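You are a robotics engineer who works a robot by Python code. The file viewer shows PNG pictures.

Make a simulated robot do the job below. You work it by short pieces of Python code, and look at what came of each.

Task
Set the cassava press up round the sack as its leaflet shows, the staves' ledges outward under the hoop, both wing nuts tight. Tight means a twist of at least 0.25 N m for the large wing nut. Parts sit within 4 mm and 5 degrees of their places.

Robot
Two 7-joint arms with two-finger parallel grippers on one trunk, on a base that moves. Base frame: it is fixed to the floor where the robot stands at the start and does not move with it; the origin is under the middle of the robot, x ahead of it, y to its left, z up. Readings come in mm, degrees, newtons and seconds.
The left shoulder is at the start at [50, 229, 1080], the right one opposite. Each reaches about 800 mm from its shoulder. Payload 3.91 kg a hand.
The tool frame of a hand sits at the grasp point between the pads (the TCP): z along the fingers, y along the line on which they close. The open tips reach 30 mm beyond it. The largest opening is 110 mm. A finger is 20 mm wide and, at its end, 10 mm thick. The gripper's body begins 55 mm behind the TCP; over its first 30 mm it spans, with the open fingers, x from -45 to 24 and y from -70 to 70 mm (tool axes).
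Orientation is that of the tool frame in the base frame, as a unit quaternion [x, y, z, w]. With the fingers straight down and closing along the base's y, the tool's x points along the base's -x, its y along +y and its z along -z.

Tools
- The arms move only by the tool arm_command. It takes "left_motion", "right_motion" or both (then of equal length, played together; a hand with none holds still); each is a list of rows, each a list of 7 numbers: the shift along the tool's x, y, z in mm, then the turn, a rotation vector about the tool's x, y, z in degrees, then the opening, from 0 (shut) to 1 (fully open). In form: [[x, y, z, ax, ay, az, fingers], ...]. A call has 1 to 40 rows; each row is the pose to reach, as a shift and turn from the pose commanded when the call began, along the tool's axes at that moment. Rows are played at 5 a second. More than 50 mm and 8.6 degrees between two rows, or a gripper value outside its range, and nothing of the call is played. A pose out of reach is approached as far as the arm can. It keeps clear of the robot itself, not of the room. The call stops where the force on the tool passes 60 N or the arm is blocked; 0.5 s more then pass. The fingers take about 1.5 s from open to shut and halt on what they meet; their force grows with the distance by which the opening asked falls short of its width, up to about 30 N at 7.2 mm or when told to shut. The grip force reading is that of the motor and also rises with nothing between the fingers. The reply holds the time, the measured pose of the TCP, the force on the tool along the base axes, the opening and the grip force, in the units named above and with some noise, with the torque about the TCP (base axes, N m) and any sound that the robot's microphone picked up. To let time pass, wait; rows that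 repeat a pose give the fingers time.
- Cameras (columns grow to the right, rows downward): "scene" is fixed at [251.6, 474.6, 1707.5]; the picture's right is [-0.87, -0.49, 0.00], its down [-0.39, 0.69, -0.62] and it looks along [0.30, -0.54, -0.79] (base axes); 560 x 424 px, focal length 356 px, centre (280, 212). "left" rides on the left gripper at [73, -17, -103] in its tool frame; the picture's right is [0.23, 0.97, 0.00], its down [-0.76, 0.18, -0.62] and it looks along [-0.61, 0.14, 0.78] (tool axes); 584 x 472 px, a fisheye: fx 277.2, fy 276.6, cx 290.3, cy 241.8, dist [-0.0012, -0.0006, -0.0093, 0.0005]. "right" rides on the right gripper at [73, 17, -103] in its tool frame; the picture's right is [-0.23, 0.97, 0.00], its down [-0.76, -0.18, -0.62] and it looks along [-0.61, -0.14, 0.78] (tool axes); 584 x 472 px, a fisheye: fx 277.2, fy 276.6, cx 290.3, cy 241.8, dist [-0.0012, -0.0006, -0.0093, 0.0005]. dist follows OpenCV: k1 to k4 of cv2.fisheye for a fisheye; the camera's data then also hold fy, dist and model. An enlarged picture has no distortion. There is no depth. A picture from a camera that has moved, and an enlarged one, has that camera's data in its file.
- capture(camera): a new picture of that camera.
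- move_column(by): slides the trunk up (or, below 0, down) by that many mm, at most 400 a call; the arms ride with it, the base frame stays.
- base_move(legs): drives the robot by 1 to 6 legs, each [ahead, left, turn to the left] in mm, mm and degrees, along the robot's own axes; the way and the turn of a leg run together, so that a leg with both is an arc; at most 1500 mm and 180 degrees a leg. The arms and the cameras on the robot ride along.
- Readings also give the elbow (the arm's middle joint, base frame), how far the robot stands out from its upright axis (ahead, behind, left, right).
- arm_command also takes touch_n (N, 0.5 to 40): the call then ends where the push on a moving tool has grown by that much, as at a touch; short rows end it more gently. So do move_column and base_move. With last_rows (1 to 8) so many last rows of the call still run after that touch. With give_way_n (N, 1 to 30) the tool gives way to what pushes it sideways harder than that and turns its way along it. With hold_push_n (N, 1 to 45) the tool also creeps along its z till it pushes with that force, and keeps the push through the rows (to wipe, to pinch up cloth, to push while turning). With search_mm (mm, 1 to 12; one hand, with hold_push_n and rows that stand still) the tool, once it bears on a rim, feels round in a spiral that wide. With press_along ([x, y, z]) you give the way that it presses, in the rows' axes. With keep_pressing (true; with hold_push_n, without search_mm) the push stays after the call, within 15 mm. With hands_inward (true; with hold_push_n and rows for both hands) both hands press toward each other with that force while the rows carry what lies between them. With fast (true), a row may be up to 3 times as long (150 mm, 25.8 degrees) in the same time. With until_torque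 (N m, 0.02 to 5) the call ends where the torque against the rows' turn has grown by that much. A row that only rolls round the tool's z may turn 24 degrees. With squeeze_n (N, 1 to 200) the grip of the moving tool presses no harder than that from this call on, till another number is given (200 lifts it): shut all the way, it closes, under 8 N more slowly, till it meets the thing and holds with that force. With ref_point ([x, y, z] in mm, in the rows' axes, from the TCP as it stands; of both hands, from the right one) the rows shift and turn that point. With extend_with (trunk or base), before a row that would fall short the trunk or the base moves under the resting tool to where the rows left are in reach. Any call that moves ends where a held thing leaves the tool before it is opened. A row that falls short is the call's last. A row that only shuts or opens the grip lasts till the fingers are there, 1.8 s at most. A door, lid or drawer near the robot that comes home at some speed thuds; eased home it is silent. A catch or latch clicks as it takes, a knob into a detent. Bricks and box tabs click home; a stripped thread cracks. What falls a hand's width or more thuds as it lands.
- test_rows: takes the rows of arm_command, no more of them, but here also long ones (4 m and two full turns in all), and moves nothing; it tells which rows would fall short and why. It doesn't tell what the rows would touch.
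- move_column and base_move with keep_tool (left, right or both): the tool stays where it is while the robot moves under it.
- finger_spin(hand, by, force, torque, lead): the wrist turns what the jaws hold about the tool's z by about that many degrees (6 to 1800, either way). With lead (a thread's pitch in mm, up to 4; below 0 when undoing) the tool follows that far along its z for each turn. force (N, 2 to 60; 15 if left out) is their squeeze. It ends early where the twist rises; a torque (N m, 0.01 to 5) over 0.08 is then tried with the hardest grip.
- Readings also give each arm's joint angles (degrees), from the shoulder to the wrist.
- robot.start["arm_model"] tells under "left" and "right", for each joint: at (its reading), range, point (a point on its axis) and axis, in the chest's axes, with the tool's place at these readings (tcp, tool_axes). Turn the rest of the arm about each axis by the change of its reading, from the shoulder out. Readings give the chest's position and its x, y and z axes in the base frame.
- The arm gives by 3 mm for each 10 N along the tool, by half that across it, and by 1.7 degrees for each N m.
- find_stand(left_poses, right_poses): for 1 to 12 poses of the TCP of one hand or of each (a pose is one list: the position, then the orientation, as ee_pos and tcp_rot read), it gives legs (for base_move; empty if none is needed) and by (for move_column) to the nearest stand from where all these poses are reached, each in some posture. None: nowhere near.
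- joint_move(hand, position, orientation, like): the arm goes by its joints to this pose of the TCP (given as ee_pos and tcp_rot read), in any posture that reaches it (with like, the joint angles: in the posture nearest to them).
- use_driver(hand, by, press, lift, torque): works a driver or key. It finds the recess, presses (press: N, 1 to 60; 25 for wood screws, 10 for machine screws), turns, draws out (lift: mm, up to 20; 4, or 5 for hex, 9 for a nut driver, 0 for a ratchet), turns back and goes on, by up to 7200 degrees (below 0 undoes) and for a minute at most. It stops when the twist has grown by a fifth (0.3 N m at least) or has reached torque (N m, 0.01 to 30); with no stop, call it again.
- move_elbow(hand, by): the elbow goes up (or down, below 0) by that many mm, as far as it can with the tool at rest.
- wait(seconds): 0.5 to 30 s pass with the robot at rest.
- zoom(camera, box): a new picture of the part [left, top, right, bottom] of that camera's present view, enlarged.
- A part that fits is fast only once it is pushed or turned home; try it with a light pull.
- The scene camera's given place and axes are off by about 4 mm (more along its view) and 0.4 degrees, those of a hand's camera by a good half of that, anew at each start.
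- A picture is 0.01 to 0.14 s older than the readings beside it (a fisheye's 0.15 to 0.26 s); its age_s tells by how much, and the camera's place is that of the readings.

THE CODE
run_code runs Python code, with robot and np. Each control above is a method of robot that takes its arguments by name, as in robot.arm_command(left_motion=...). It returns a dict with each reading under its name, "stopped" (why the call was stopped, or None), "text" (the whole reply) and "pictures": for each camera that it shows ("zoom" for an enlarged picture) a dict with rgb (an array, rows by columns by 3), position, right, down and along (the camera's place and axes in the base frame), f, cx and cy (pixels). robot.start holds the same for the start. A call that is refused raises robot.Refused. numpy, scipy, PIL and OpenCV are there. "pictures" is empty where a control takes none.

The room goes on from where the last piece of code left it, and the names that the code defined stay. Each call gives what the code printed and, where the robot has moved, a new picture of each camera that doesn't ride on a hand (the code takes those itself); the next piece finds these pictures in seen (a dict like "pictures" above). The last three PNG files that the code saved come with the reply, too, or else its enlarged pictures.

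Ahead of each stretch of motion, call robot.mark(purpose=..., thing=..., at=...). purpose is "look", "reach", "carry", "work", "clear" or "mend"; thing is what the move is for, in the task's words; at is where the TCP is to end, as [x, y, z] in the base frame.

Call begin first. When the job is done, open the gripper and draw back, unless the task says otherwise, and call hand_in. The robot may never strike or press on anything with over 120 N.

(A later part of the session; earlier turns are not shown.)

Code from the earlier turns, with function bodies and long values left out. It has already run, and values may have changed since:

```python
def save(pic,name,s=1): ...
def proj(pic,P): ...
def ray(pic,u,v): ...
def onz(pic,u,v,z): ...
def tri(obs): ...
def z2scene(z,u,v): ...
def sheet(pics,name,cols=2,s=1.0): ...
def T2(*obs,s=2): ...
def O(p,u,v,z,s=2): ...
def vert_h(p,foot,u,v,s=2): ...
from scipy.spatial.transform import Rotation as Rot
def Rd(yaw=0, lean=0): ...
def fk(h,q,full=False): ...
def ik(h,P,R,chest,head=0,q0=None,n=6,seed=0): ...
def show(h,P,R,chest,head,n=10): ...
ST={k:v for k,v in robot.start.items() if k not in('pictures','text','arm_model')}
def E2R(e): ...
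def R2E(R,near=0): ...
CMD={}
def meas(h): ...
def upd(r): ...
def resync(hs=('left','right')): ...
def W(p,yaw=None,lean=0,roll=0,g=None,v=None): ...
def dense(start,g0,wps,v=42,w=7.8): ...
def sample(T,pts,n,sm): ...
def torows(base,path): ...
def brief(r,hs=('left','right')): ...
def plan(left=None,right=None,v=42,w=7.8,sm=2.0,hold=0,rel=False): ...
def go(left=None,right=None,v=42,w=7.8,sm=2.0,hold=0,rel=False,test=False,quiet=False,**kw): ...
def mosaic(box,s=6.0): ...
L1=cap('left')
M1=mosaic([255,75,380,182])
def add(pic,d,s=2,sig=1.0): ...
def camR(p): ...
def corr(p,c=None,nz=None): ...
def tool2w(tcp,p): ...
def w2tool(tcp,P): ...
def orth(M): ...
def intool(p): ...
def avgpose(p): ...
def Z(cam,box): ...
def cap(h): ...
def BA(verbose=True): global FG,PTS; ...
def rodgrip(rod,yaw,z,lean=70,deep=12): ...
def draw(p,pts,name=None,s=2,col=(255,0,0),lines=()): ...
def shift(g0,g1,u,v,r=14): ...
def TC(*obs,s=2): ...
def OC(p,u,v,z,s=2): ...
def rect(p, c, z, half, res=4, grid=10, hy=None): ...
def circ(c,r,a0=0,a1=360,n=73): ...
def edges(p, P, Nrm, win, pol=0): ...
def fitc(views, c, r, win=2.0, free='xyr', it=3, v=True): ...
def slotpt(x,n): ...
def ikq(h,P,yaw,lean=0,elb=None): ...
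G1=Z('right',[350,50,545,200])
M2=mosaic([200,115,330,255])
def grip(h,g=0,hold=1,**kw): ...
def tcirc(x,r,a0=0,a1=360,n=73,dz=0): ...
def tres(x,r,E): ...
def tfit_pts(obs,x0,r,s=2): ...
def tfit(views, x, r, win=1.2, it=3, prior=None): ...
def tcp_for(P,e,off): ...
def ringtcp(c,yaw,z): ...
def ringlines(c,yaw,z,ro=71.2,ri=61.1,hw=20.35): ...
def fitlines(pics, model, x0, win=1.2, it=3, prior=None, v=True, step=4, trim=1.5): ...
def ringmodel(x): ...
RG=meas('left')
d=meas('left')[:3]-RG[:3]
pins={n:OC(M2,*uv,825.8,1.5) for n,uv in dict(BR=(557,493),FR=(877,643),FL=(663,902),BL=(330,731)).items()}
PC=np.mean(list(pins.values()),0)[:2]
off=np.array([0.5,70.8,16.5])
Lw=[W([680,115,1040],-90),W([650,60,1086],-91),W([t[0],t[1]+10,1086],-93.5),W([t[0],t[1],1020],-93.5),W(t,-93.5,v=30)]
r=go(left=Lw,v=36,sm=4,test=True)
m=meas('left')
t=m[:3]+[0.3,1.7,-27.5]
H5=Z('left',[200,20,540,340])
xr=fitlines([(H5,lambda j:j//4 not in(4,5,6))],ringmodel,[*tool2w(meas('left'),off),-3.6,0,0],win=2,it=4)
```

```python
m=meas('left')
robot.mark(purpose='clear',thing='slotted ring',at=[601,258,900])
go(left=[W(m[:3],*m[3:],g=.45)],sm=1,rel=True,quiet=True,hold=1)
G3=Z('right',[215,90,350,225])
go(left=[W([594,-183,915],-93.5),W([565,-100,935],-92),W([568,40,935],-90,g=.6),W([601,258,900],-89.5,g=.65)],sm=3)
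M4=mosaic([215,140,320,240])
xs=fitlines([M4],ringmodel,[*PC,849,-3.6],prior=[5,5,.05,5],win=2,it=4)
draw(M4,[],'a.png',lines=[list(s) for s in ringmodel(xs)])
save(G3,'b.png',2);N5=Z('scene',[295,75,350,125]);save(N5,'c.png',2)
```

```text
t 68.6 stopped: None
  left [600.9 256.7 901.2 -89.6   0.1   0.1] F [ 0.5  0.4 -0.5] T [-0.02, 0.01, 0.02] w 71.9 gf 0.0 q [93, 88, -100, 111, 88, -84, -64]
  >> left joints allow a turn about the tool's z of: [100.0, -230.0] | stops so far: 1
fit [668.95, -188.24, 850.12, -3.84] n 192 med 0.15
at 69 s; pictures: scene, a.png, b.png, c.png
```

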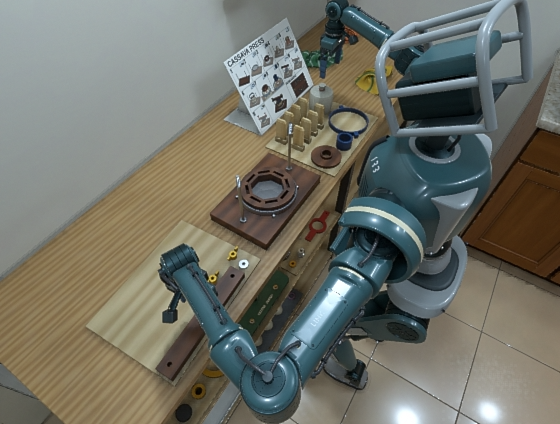

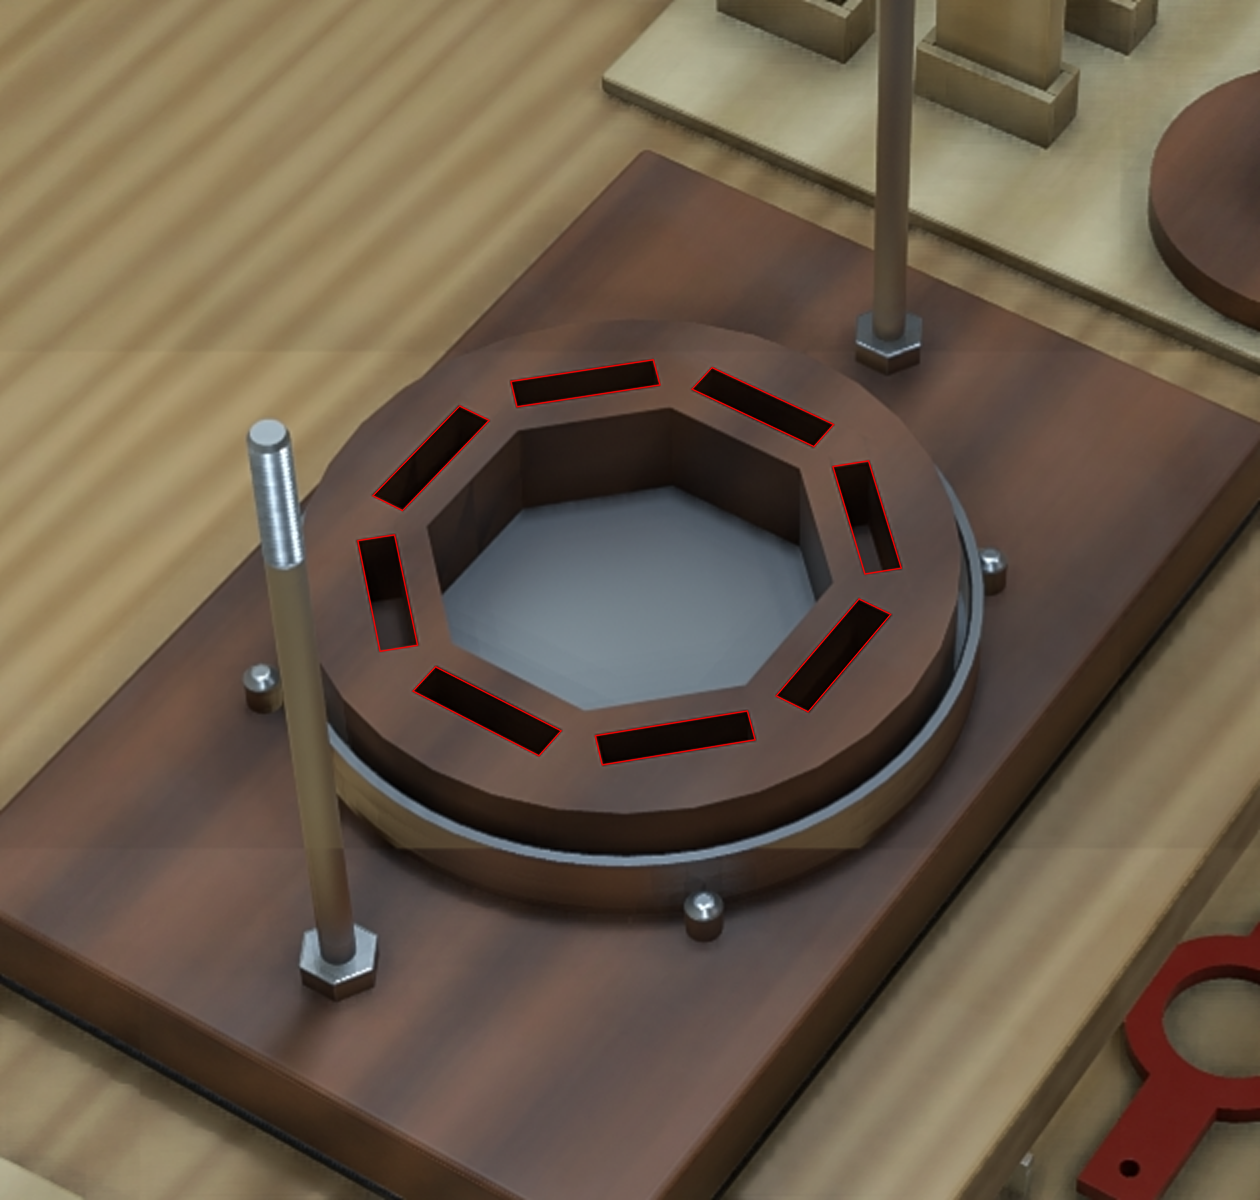

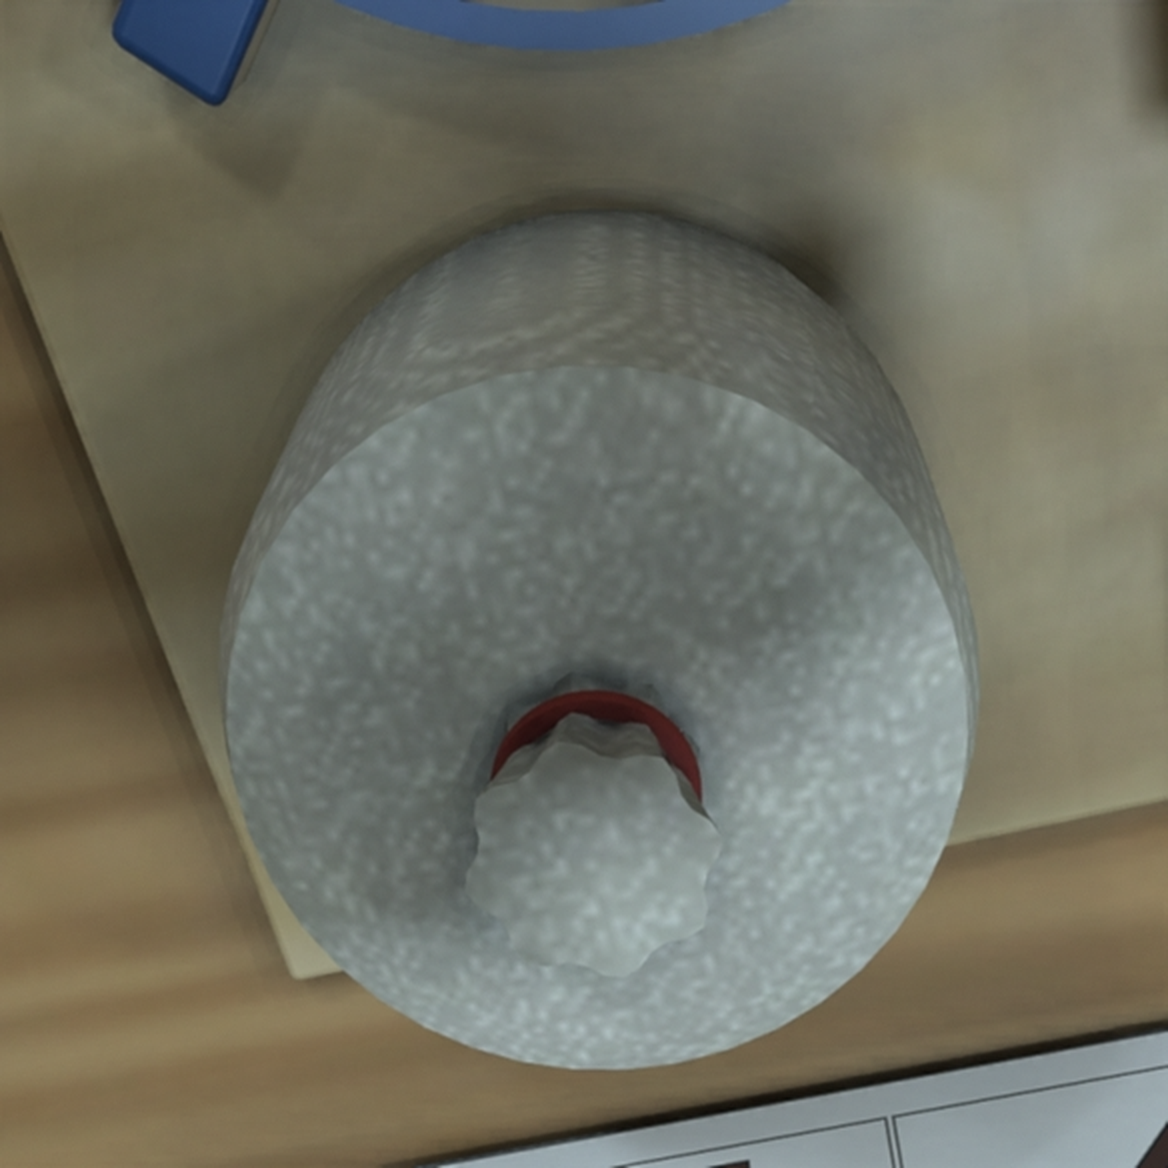

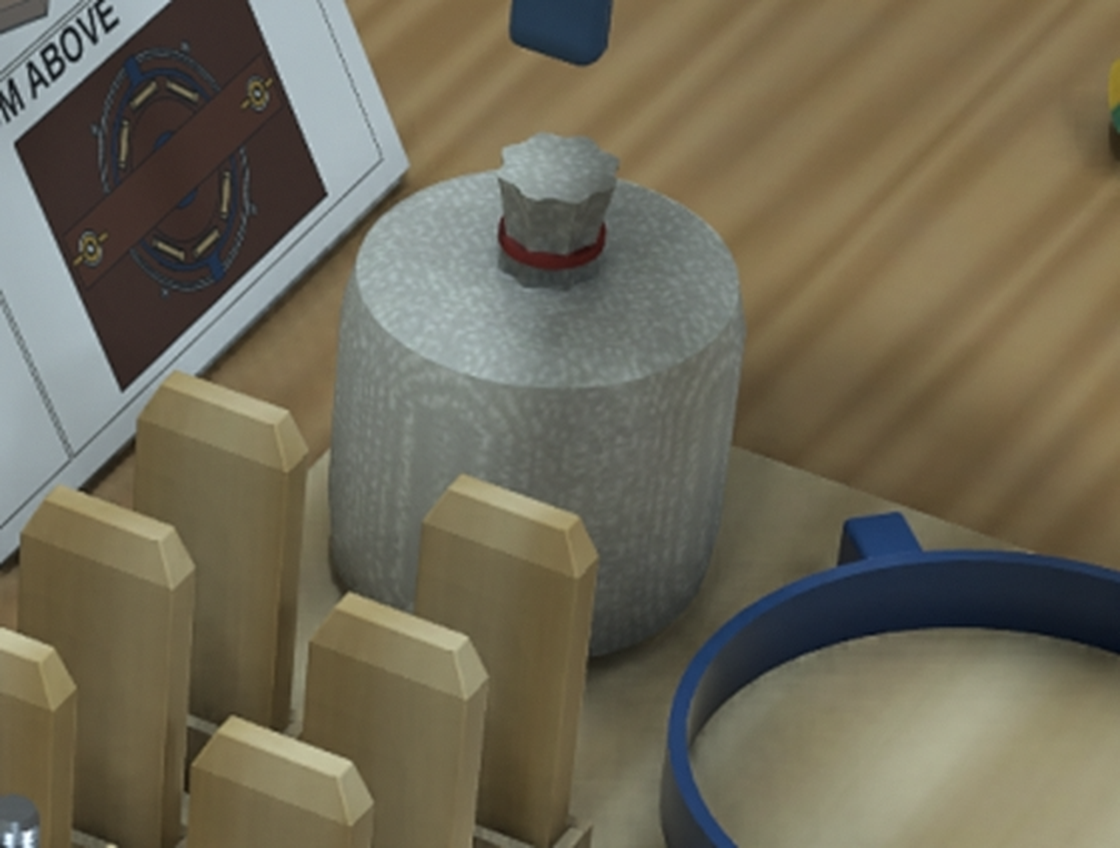

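```python
print('neck top',TC((G3,592,858),(N5,559,166)))
c0=TC((G3,596,718),(N5,548,278))[0];print(c0)
sk=fitc([(G3,-180,180),(N5,0,200)],c0,45,2.5,'xyzr',it=4)
print(fitc([(G3,150,210)],[sk[0],sk[1],788],45,3,'r'))
sheet([draw(G3,[],s=1,lines=[circ(sk[:3],sk[3]),circ([sk[0],sk[1],830],50)]),draw(N5,[],s=1,lines=[circ(sk[:3],sk[3]),circ([sk[0],sk[1],830],50)])],'a.png',2,1.2)
print('F0 top',TC((G1,806,709),(M1,415*2/1.7+0,0)) if 0 else '')
for z in (896,):
    sheet([rect(M1,(727,-540),z,70,4,hy=100),rect(G1,(727,-540),z,70,4,hy=100)],'b.png',2)
```

```text
neck top (array([ 730.9, -731.9,  898.4]), array([0.3, 0.3]))
[ 728.7 -730.7  868.7]
circle [731.46, -732.06, 869.04, 46.13] n 135 med 0.07
circle [731.46, -732.06, 788.0, 46.19] n 15 med 0.35
[ 731.5 -732.1  788.    46.2]
F0 top
at 69 s; pictures: a.png, b.png
```

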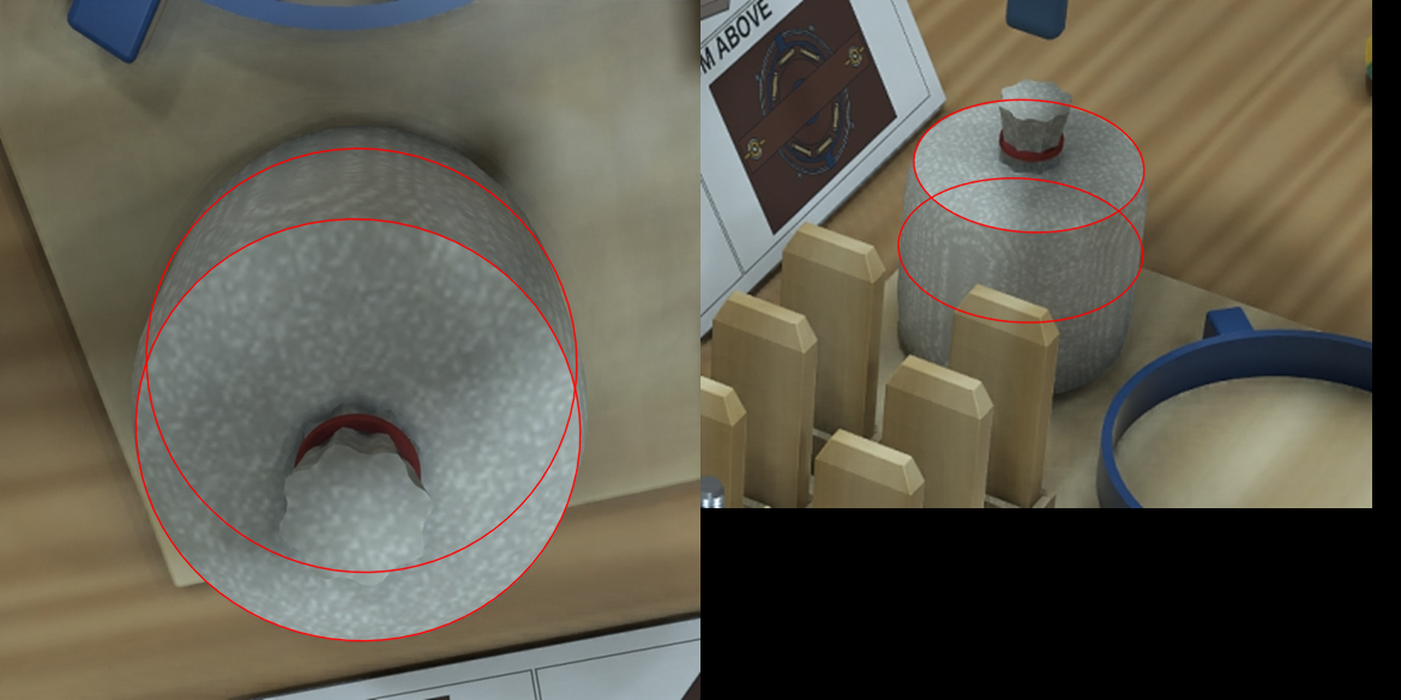

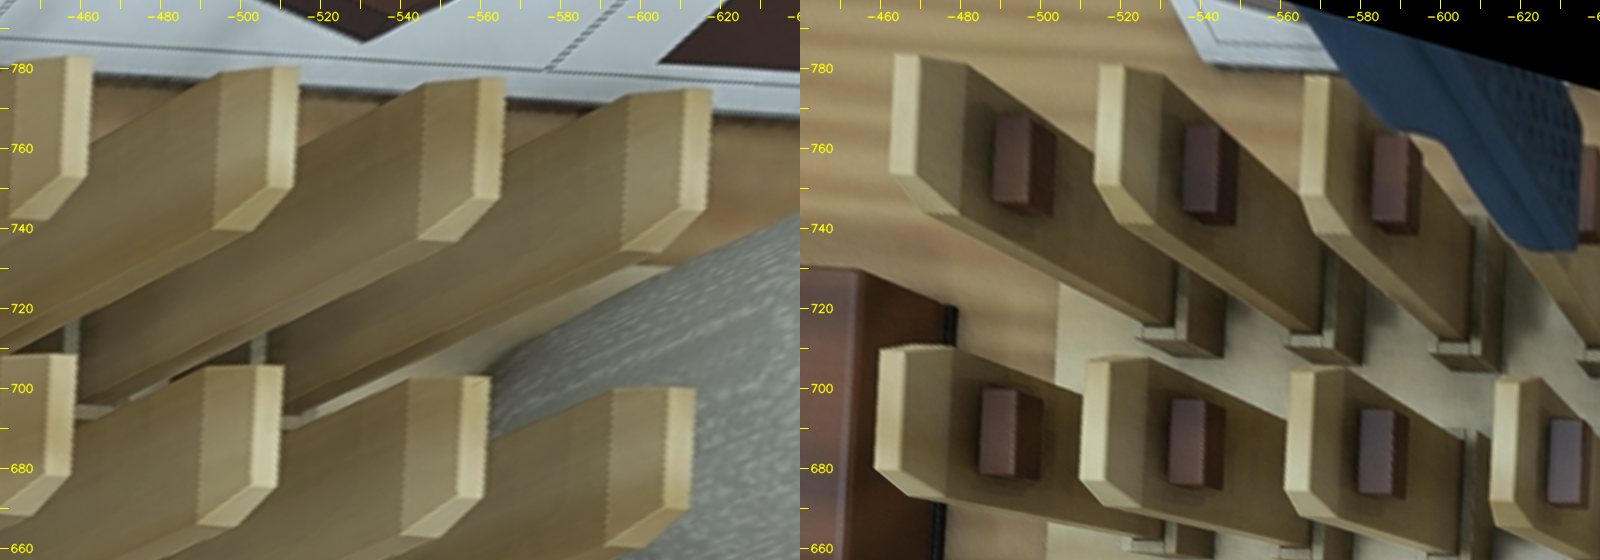

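```python
RC=np.array([668.8,-187.8]);RY=-3.8
t=np.array([731.3,-732,902.5])
robot.mark(purpose='reach',thing='sack',at=t.round(0).tolist())
go(right=[W(t+[0,0,45],-3,g=.5),W(t,-3,g=.42,v=20)],v=30,sm=2)
G3=Z('right',[170,90,400,300])
sk2=fitc([(G3,110,250)],sk[:3],sk[3],2.5,'xy')
draw(G3,[],'a.png',lines=[circ(sk2[:3],sk[3])])
print(w2tool(meas('right'),sk2[:3]))
```

```text
t 70.7 stopped: None
  right [ 731.4 -729.6  903.7   -2.6    0.2   -0.2] F [-0.7 -1.   4.9] T [0.06, 0.04, -0.02] w 46.4 gf 0.1 q [76, 54, -67, 44, 76, -92, -11]
  >> right joints allow a turn about the tool's z of: [180.0, -160.0] | stops so far: 1
circle [731.35, -731.01, 869.04, 46.13] n 35 med 0.06
[ 0.1 -1.3 34.7]
at 71 s; pictures: scene, a.png
```

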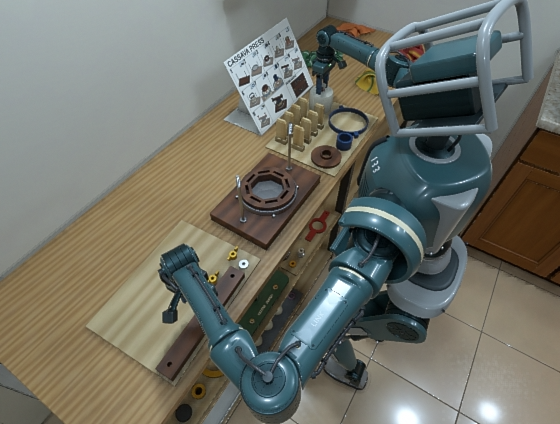

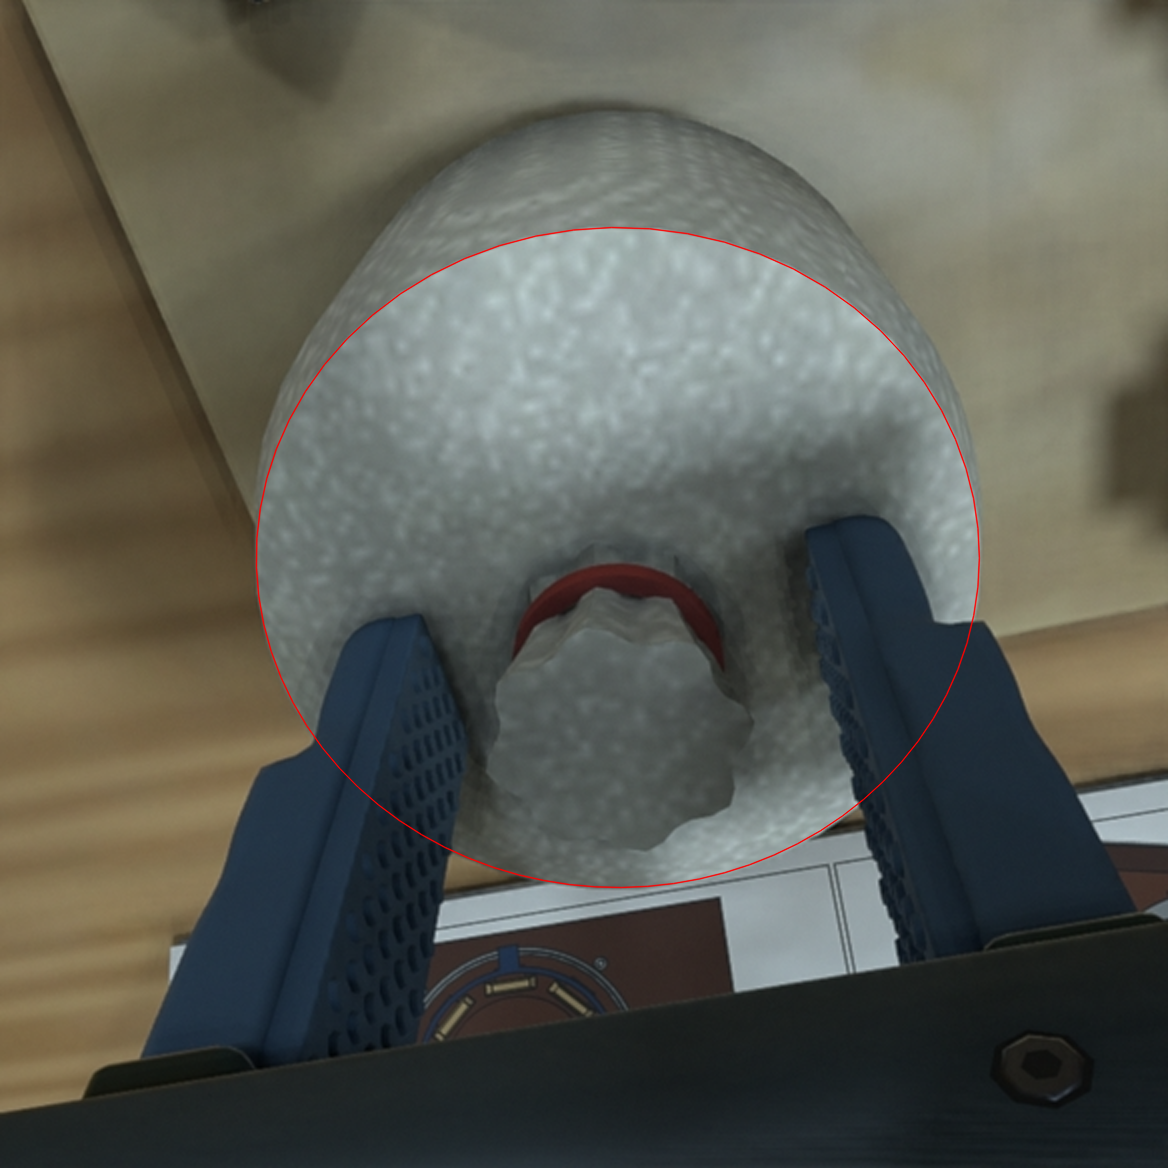

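```python
c=CMD['right'].copy()
go(right=[W(c[:3]+[0,-1.2,2.5],*c[3:],g=.36)],sm=1,quiet=True)
grip('right',0)
SG=meas('right')
robot.mark(purpose='carry',thing='sack',at=[735,-728,1030])
go(right=[W([735,-728,1030],-3)],v=22,sm=3)
G3=Z('right',[170,90,400,300]);N5=Z('scene',[295,50,360,115])
sk3=fitc([(G3,110,250),(N5,20,200)],tool2w(meas('right'),[0,0,36]),sk[3],2.5,'xyz')
print(w2tool(meas('right'),sk3[:3]))
sheet([draw(G3,[],s=1,lines=[circ(sk3[:3],sk[3])]),draw(N5,[],s=1,lines=[circ(sk3[:3],sk[3]),circ(sk3[:3]-[0,0,81],sk[3])])],'a.png',2,1.2)
```

```text
t 72.4 stopped: None
  right [ 732.5 -730.5  905.    -2.6    0.2   -0.1] F [-0.1  0.7 -0.1] T [0.01, -0.01, -0.02] w 27.4 gf 30.4 q [77, 54, -67, 44, 76, -92, -11]
  >> right joints allow a turn about the tool's z of: [180.0, -160.0] | stops so far: 1
t 74.5 stopped: None
  right [ 736.1 -727.2 1028.    -2.5    0.2    0. ] F [-0.1 -0.1 -6.2] T [0.02, 0.0, 0.02] w 27.4 gf 29.5 q [92, 50, -68, 39, 72, -106, -13]
  >> right joints allow a turn about the tool's z of: [180.0, -160.0] | stops so far: 1
circle [735.02, -728.28, 993.41, 46.13] n 78 med 0.23
[ 1.2 -1.1 34.6]
at 75 s; pictures: scene, a.png
```

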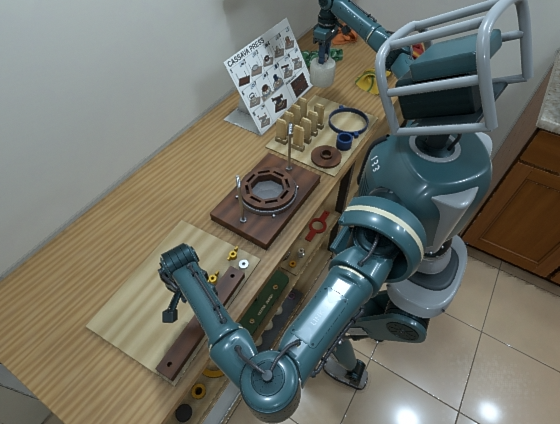

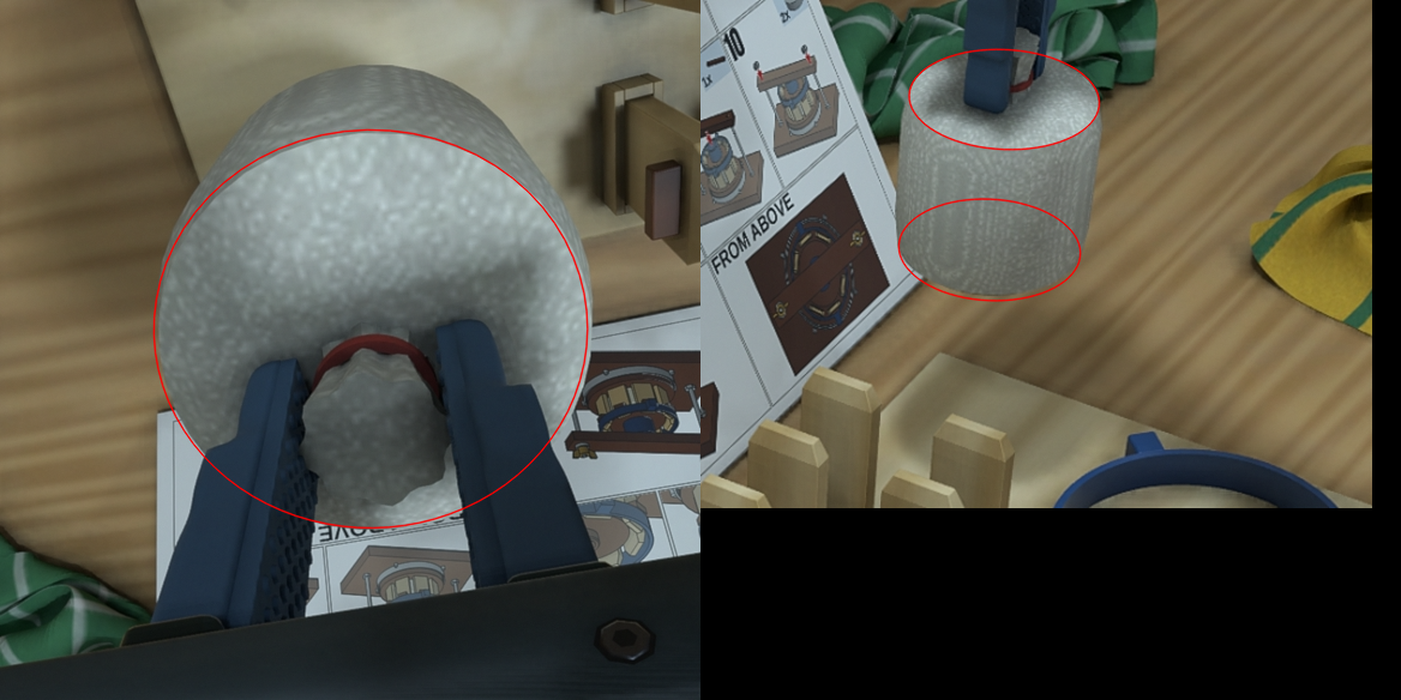

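```python
t=np.array([*RC,978.])
Rw=[W([745,-600,1035],-3),W([752,-322,1035],-3),W([735,-225,1025],-3),W([RC[0]+3,RC[1],1005],-3.6),W(t,-3.6,v=20)]
r=go(right=Rw,v=36,sm=4,test=True)
if 'every row' in r['text']:
    robot.mark(purpose='carry',thing='sack',at=t.round(0).tolist())
    go(right=Rw,v=36,sm=4)
    G3=Z('right',[130,20,450,300]);N5=Z('scene',[230,125,320,225])
    sk3=fitc([(G3,110,250),(N5,20,200)],tool2w(meas('right'),[0.3,0,35.5]),sk[3],2.5,'xyz')
    skh=fitc([(G3,110,250)],sk3[:3],sk[3],2.5,'xy');sks=fitc([(N5,20,200)],sk3[:3],sk[3],2.5,'xy')
    xr=fitlines([(G3,lambda j:j//4 in(3,4,5))],ringmodel,[*RC,850,RY],win=2,it=4,prior=[5,5,.05,.2])
    draw(G3,[],'a.png',lines=[circ(sk3[:3],sk[3])]+[list(s) for s in ringmodel(xr)]);draw(N5,[],'b.png',lines=[circ(sk3[:3],sk[3]),circ(sk3[:3]-[0,0,81],sk[3])])
```

```text
22 rows: every row is in reach
t 79.3 stopped: None
  right [ 667.6 -185.9  975.7   -3.2    0.1    0. ] F [ 0.6  0.2 -6.7] T [0.04, -0.02, 0.01] w 27.4 gf 30.3 q [89, 15, -82, 90, 89, -98, 76]
  >> right joints allow a turn about the tool's z of: [90.0, -240.0] | stops so far: 1
circle [666.65, -187.21, 940.8, 46.13] n 77 med 0.23
circle [667.53, -186.37, 940.8, 46.13] n 34 med 0.05
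circle [666.57, -187.25, 940.8, 46.13] n 44 med 0.11
fit [669.0, -186.73, 850.01, -3.77] n 72 med 0.23
at 79 s; pictures: scene, a.png, b.png
```

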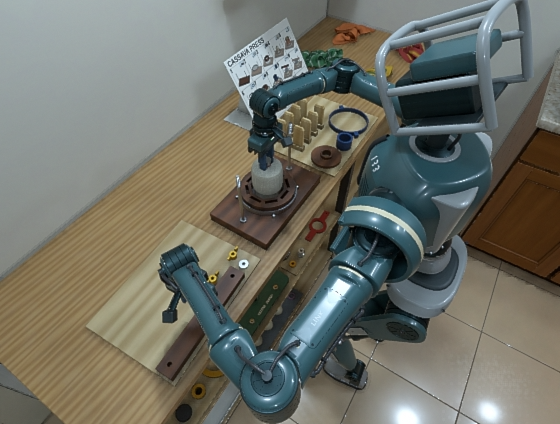

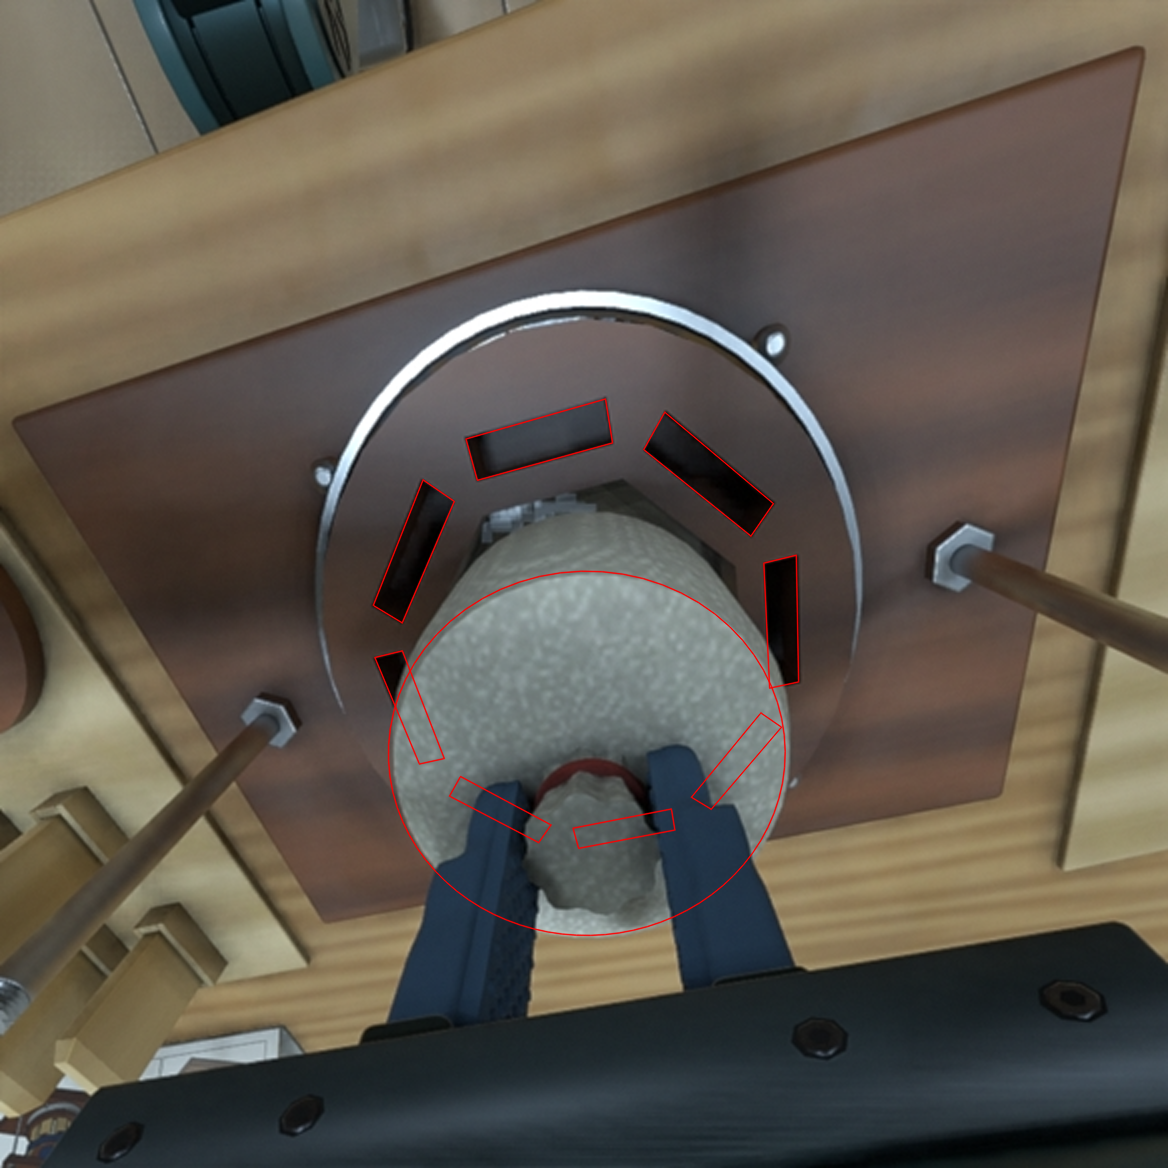

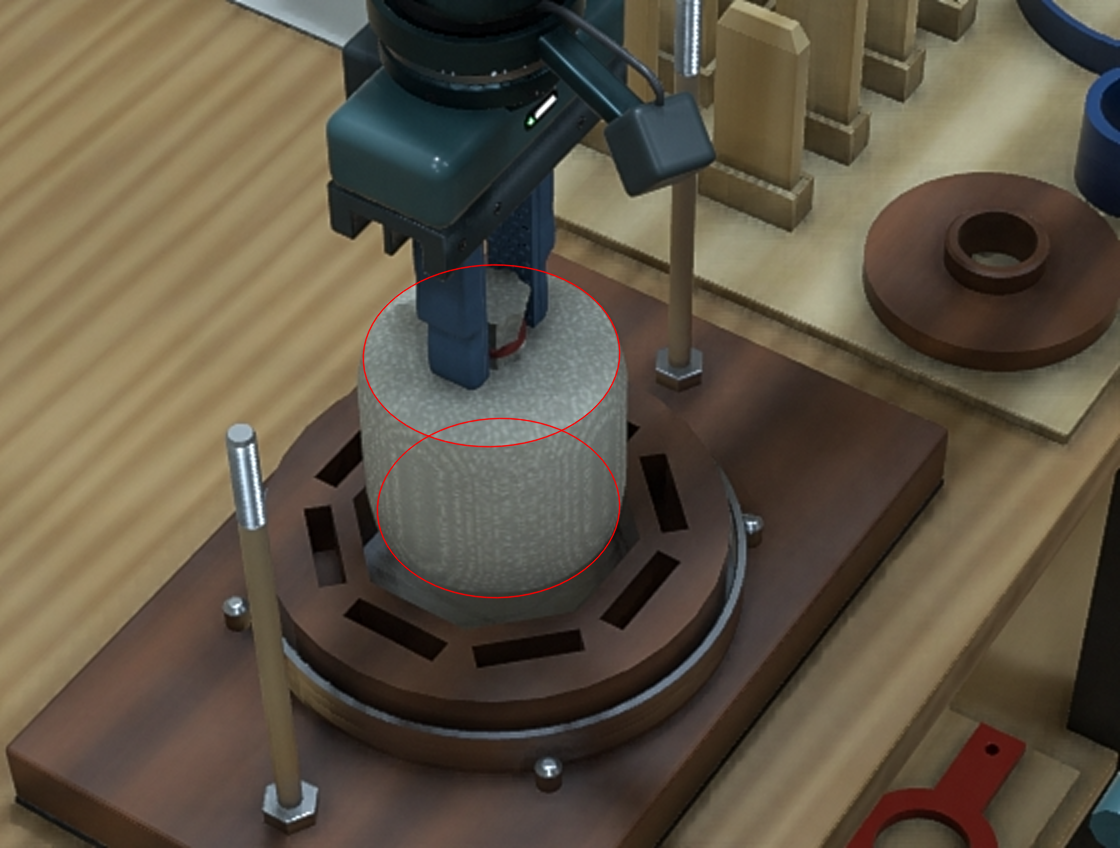

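```python
add(G3,{'qFL':(775,341),'qFR':(323,474)})
m=meas('right')
t=m[:3]+[1.7,-0.6,-45]
robot.mark(purpose='carry',thing='sack',at=t.round(0).tolist())
go(right=[W([t[0],t[1],968],*m[3:]),W(t,*m[3:])],v=5,sm=1,rel=True,touch_n=7,hold=2)
G3=Z('right',[130,20,450,300]);N5=Z('scene',[230,135,320,225])
sk3=fitc([(G3,110,250),(N5,20,200)],tool2w(meas('right'),[0.3,0,35.5]),sk[3],2.5,'xyz')
skh=fitc([(G3,110,250)],sk3[:3],sk[3],2.5,'xy')
xr=fitlines([(G3,lambda j:j//4 in(3,4,5))],ringmodel,[*RC,850,RY],win=2,it=4,prior=[5,5,2,.2])
sheet([draw(G3,[],s=1,lines=[circ(sk3[:3],sk[3])]+[list(s) for s in ringmodel(xr)]),N5],'a.png',2,1.3)
```

```text
t 82.2 stopped: stopped in row 12 (right hand): the force on the tool changed by as much as was asked; the commanded pose now lies on the row's line, as far along as the tool got
  right [ 668.  -187.   936.6   -3.2    0.1    0. ] F [-0.6 -0.1 -5.5] T [0.02, -0.02, -0.02] w 27.4 gf 29.9 q [85, 15, -84, 90, 85, -95, 76]
  >> right joints allow a turn about the tool's z of: [100.0, -240.0] | stops so far: 1 | stopped in row 12 (right hand): the force on the tool changed by as much as was asked; the commanded pose now lies on the row's line, as far along as the tool got
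circle [667.71, -186.86, 901.27, 46.13] n 77 med 0.19
circle [667.96, -186.59, 901.27, 46.13] n 34 med 0.06
fit [668.51, -187.26, 851.47, -3.81] n 72 med 0.17
at 82 s; pictures: scene, a.png
```

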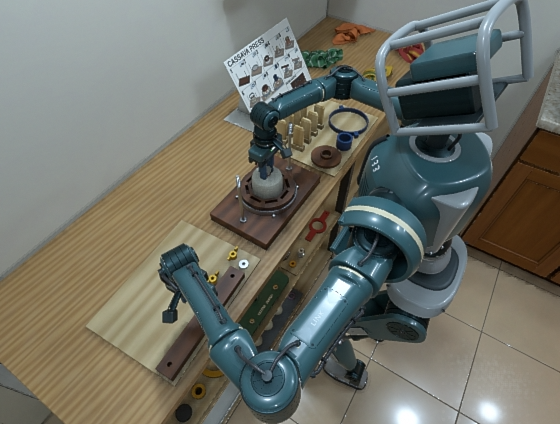

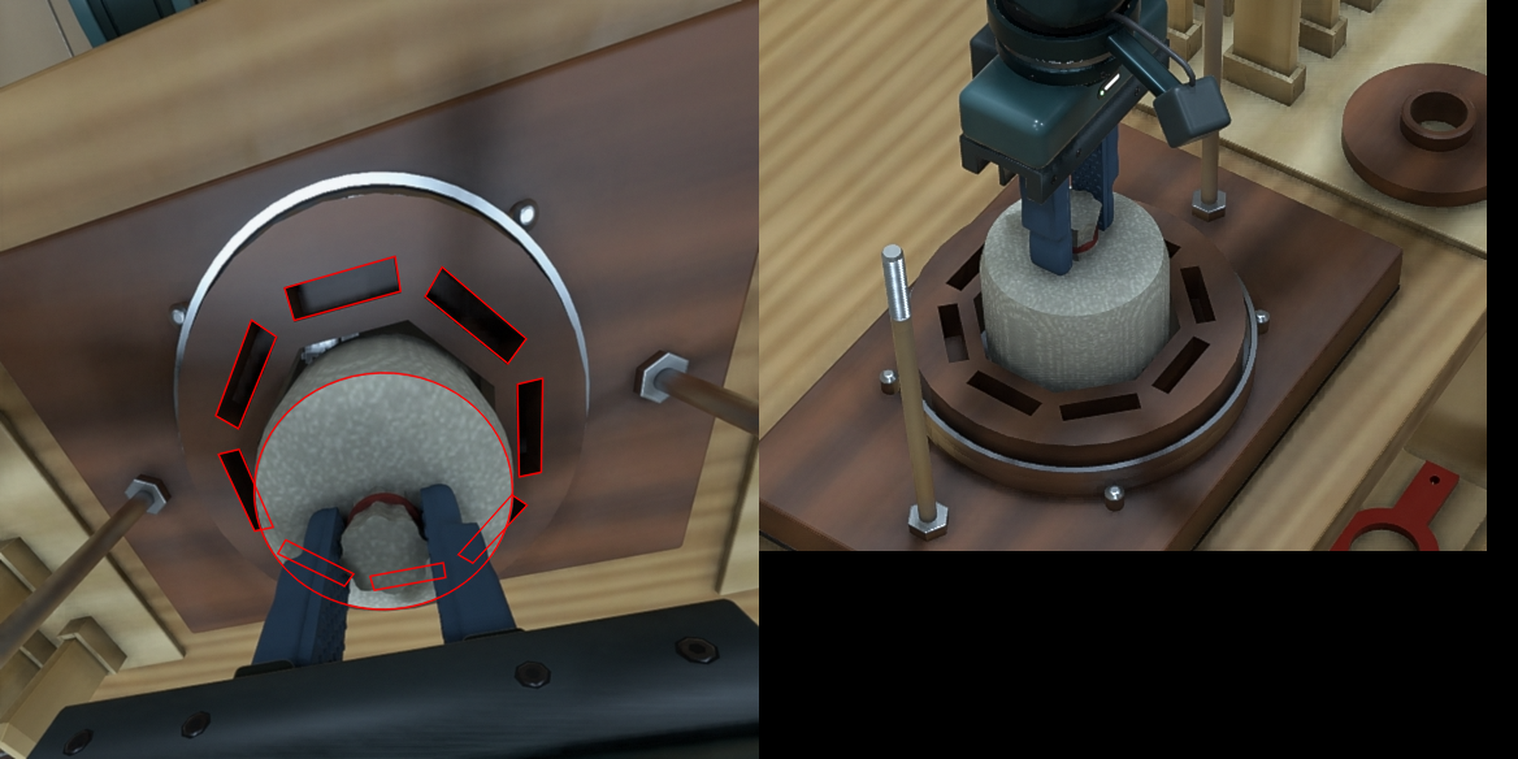

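```python
SD=dict(a=15.,b=2.7,A=19.5,B=4.5,c=10.,H=104.)
def stave_edges(c,yaw,sd,tilt=(0,0),L=60):
    # c = centre of top face; local x = width, local -y = ledge side; returns list of (A,B,normals of adjoining faces)
    a,b,A,B,ch=sd['a'],sd['b'],sd['A'],sd['B'],sd['c']
    R=Rot.from_euler('z',yaw,degrees=True)*Rot.from_rotvec(np.radians([tilt[0],tilt[1],0]))
    sg=[(1,1),(-1,1),(-1,-1),(1,-1)]
    T_=[np.array([sx*a,sy*b,0]) for sx,sy in sg];M_=[np.array([sx*A,sy*B,-ch]) for sx,sy in sg];Bt=[np.array([sx*A,sy*B,-L]) for sx,sy in sg]
    ns=[np.array(n,float) for n in((0,1,0),(-1,0,0),(0,-1,0),(1,0,0))]
    nc=[n*ch+np.array([0,0,(B-b) if n[1] else (A-a)]) for n in ns];up=np.array([0,0,1.])
    E=[]
    for i in range(4):
        j=(i+1)%4
        E+=[(T_[i],T_[j],up,nc[i]),(M_[i],M_[j],nc[i],ns[i]),(T_[j],M_[j],nc[i],nc[j]),(M_[j],Bt[j],ns[i],ns[j])]
    Rm=R.as_matrix()
    return [(c+Rm@p,c+Rm@q,Rm@n1,Rm@n2) for p,q,n1,n2 in E]
def vis(E,p):
    o=np.array(p['position']);return [any(n@(o-e[0])/np.linalg.norm(n)/np.linalg.norm(o-e[0])>0.06 for n in e[2:]) for e in E]
def stv(i,x): # grid
    r,k=divmod(i,4);return np.array([x[0],x[1],x[2]])+Rot.from_euler('z',x[3],degrees=True).apply([r*x[4],-k*x[5],0])
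def model(x):
    sd=dict(a=x[6],b=x[7],A=x[8],B=x[9],c=x[10]);return [e[:2] for i in range(8) for e in stave_edges(stv(i,x),x[3],sd,L=24)]
x0=np.array([695,-459.1,892.4,-3,73.6,51.8,15,2.7,19.5,4.5,10])
Eall=[e for i in range(8) for e in stave_edges(stv(i,x0),-3,SD,L=24)]
v1=vis(Eall,M1);v2=vis(Eall,G1)
xg=fitlines([(M1,lambda j:v1[j]),(G1,lambda j:v2[j] and j<16*7)],model,x0,win=1.3,it=4,step=3)
S_=model(xg)
i1=draw(M1,[],s=2,lines=[list(s) for j,s in enumerate(S_) if v1[j]])[230:760,220:870];i2=draw(G1,[],s=2,lines=[list(s) for j,s in enumerate(S_) if v2[j]])[640:1168,60:860]
sheet([i1,i2],'a.png',2,1)
for i in range(8): print(i,stv(i,xg))
```

```text
fit [695.39, -458.97, 892.66, -2.97, 75.05, 51.97, 15.03, 3.27, 19.9, 5.2, 9.65] n 906 med 0.12
0 [ 695.4 -459.   892.7]
1 [ 692.7 -510.9  892.7]
2 [ 690.  -562.8  892.7]
3 [ 687.3 -614.7  892.7]
4 [ 770.3 -462.9  892.7]
5 [ 767.6 -514.8  892.7]
6 [ 765.  -566.7  892.7]
7 [ 762.3 -618.6  892.7]
at 82 s; pictures: a.png
```

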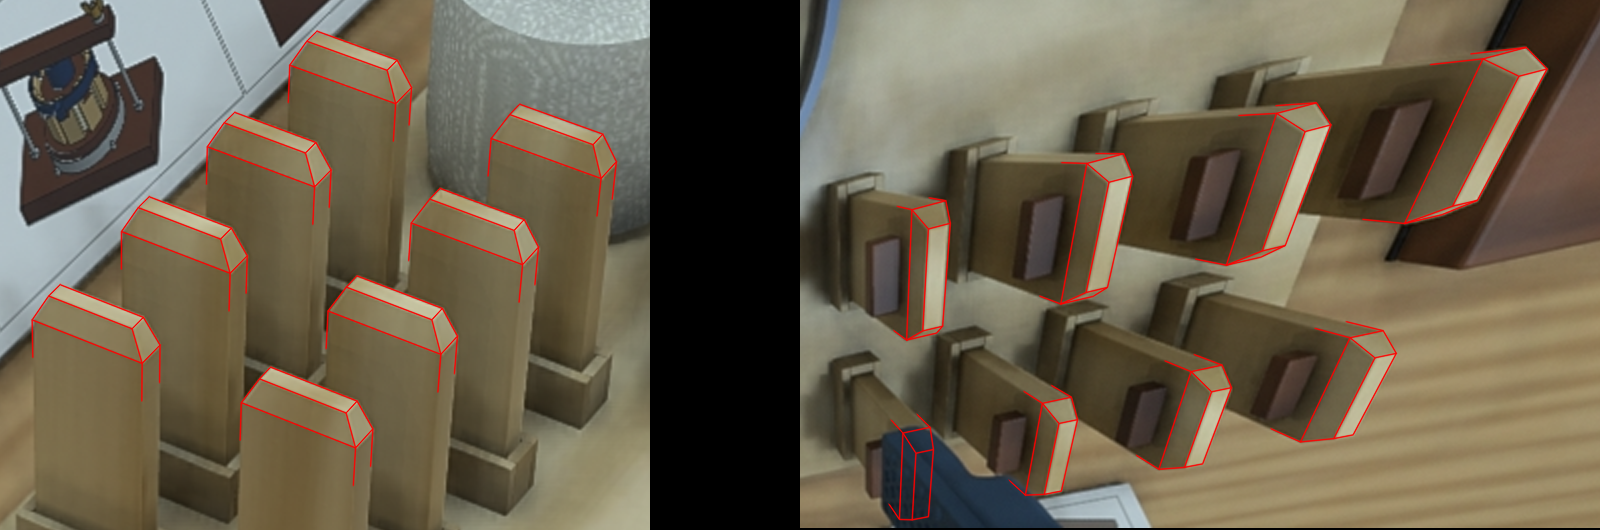

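```python
def onplane(p,u,v,P0,n,s=2):
    q=corr(p);d=ray(q,u/s,v/s);o=q['position'];return o+d*((np.array(P0)-o)@n)/(d@n)
c1=stv(1,xg);Rz=Rot.from_euler('z',xg[3],degrees=True);n=Rz.apply([0,1,0])
loc=lambda P:Rz.inv().apply(P-c1)
a=onplane(G1,499,789,c1-5*n,n);b=onplane(G1,478,873,c1-5*n,n);print(loc(a),loc(b))
o1=OC(G1,468,794,a[2]);print(loc(o1));print(loc(onplane(G1,451,798,o1,n)))
def ringmodel2(x):
    out=[]
    for L in ringlines(x[:2],x[3],x[2],x[4],x[5],x[6]): out+=[(L[i],L[i+1]) for i in range(4)]
    return out
Gs=Z('right',[235,60,330,140])
x=fitlines([(Gs,lambda j:j//4 in(4,)),(G3,lambda j:j//4 in(3,4,5,2))],ringmodel2,[668.5,-187.3,851.3,-3.8,71.2,61.1,20.35],win=1,prior=[2,2,.1,.3,1,1,1],step=2)
draw(Gs,[],'a.png',lines=[list(s) for s in ringmodel2(x)])
```

```text
[-11.4  -5.  -19.9] [ 11.4  -5.  -17.8]
[-12.3 -14.2 -19.9]
[-11.2 -14.2 -26.9]
fit [668.51, -187.26, 851.3, -3.78, 71.33, 60.71, 20.41] n 245 med 0.04
at 82 s; pictures: a.png
```

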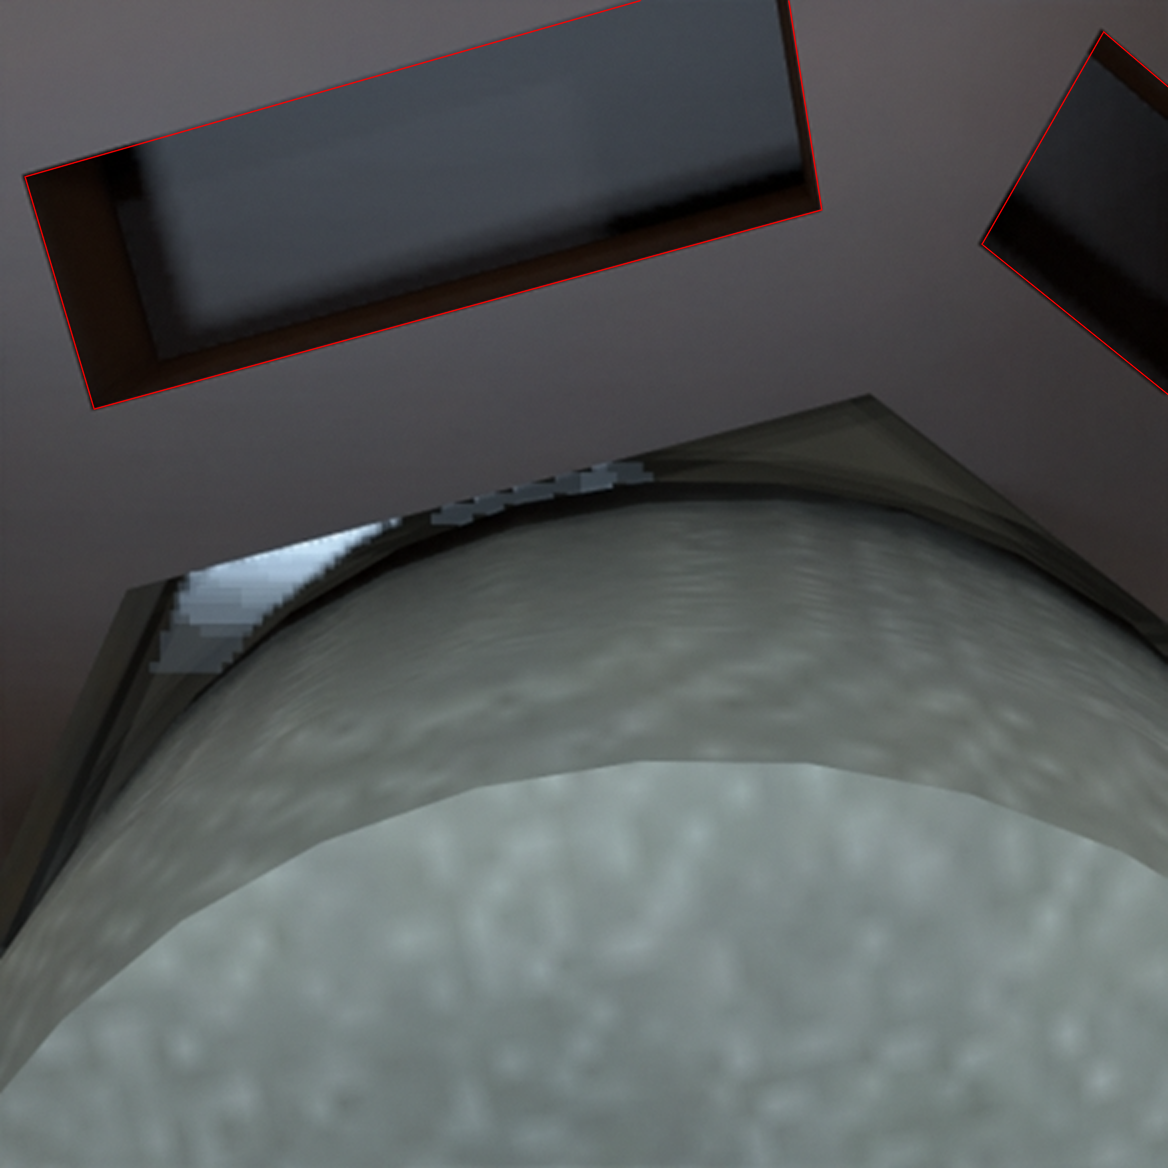

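```python
q=corr(intool(L1))
for u,v in[(208,509),(930,621),(137,614),(969,716),(150,642),(72,800),(950,728),(1005,860)]:
    d=ray(q,u/2,v/2);o=q['position'];print((u,v),'x=24:',o+d*(24-o[0])/d[0],'z=-55:',o+d*(-55-o[2])/d[2])
N6=Z('scene',[243,125,300,180]);m=meas('right')
def box(tcp,x0,x1,y0,y1,z0,z1):
    c=lambda *p:tool2w(tcp,p)
    return [[c(x0,y0,z),c(x1,y0,z),c(x1,y1,z),c(x0,y1,z),c(x0,y0,z)] for z in(z0,z1)]
draw(N6,[],'a.png',lines=box(m,-24,24,-60,60,-55,-75))
```

```text
(208, 509) x=24: [ 24.  -53.7 -56.6] z=-55: [ 22.2 -55.1 -55. ]
(930, 621) x=24: [ 24.   54.3 -56.9] z=-55: [ 21.9  57.3 -55. ]
(137, 614) x=24: [ 24.  -54.7 -74.8] z=-55: [-12.7 -82.9 -55. ]
(969, 716) x=24: [ 24.   53.8 -75.3] z=-55: [-14.3 107.  -55. ]
(150, 642) x=24: [ 24.  -51.2 -77.6] z=-55: [-22.8 -83.9 -55. ]
(72, 800) x=24: [ 24.  -52.7 -98.1] z=-55: [-546.1 -469.   -55. ]
(950, 728) x=24: [ 24.   48.4 -76.9] z=-55: [-20.1 104.8 -55. ]
(1005, 860) x=24: [ 24.   51.3 -98.8] z=-55: [-674.5  986.2  -55. ]
at 82 s; pictures: a.png
```

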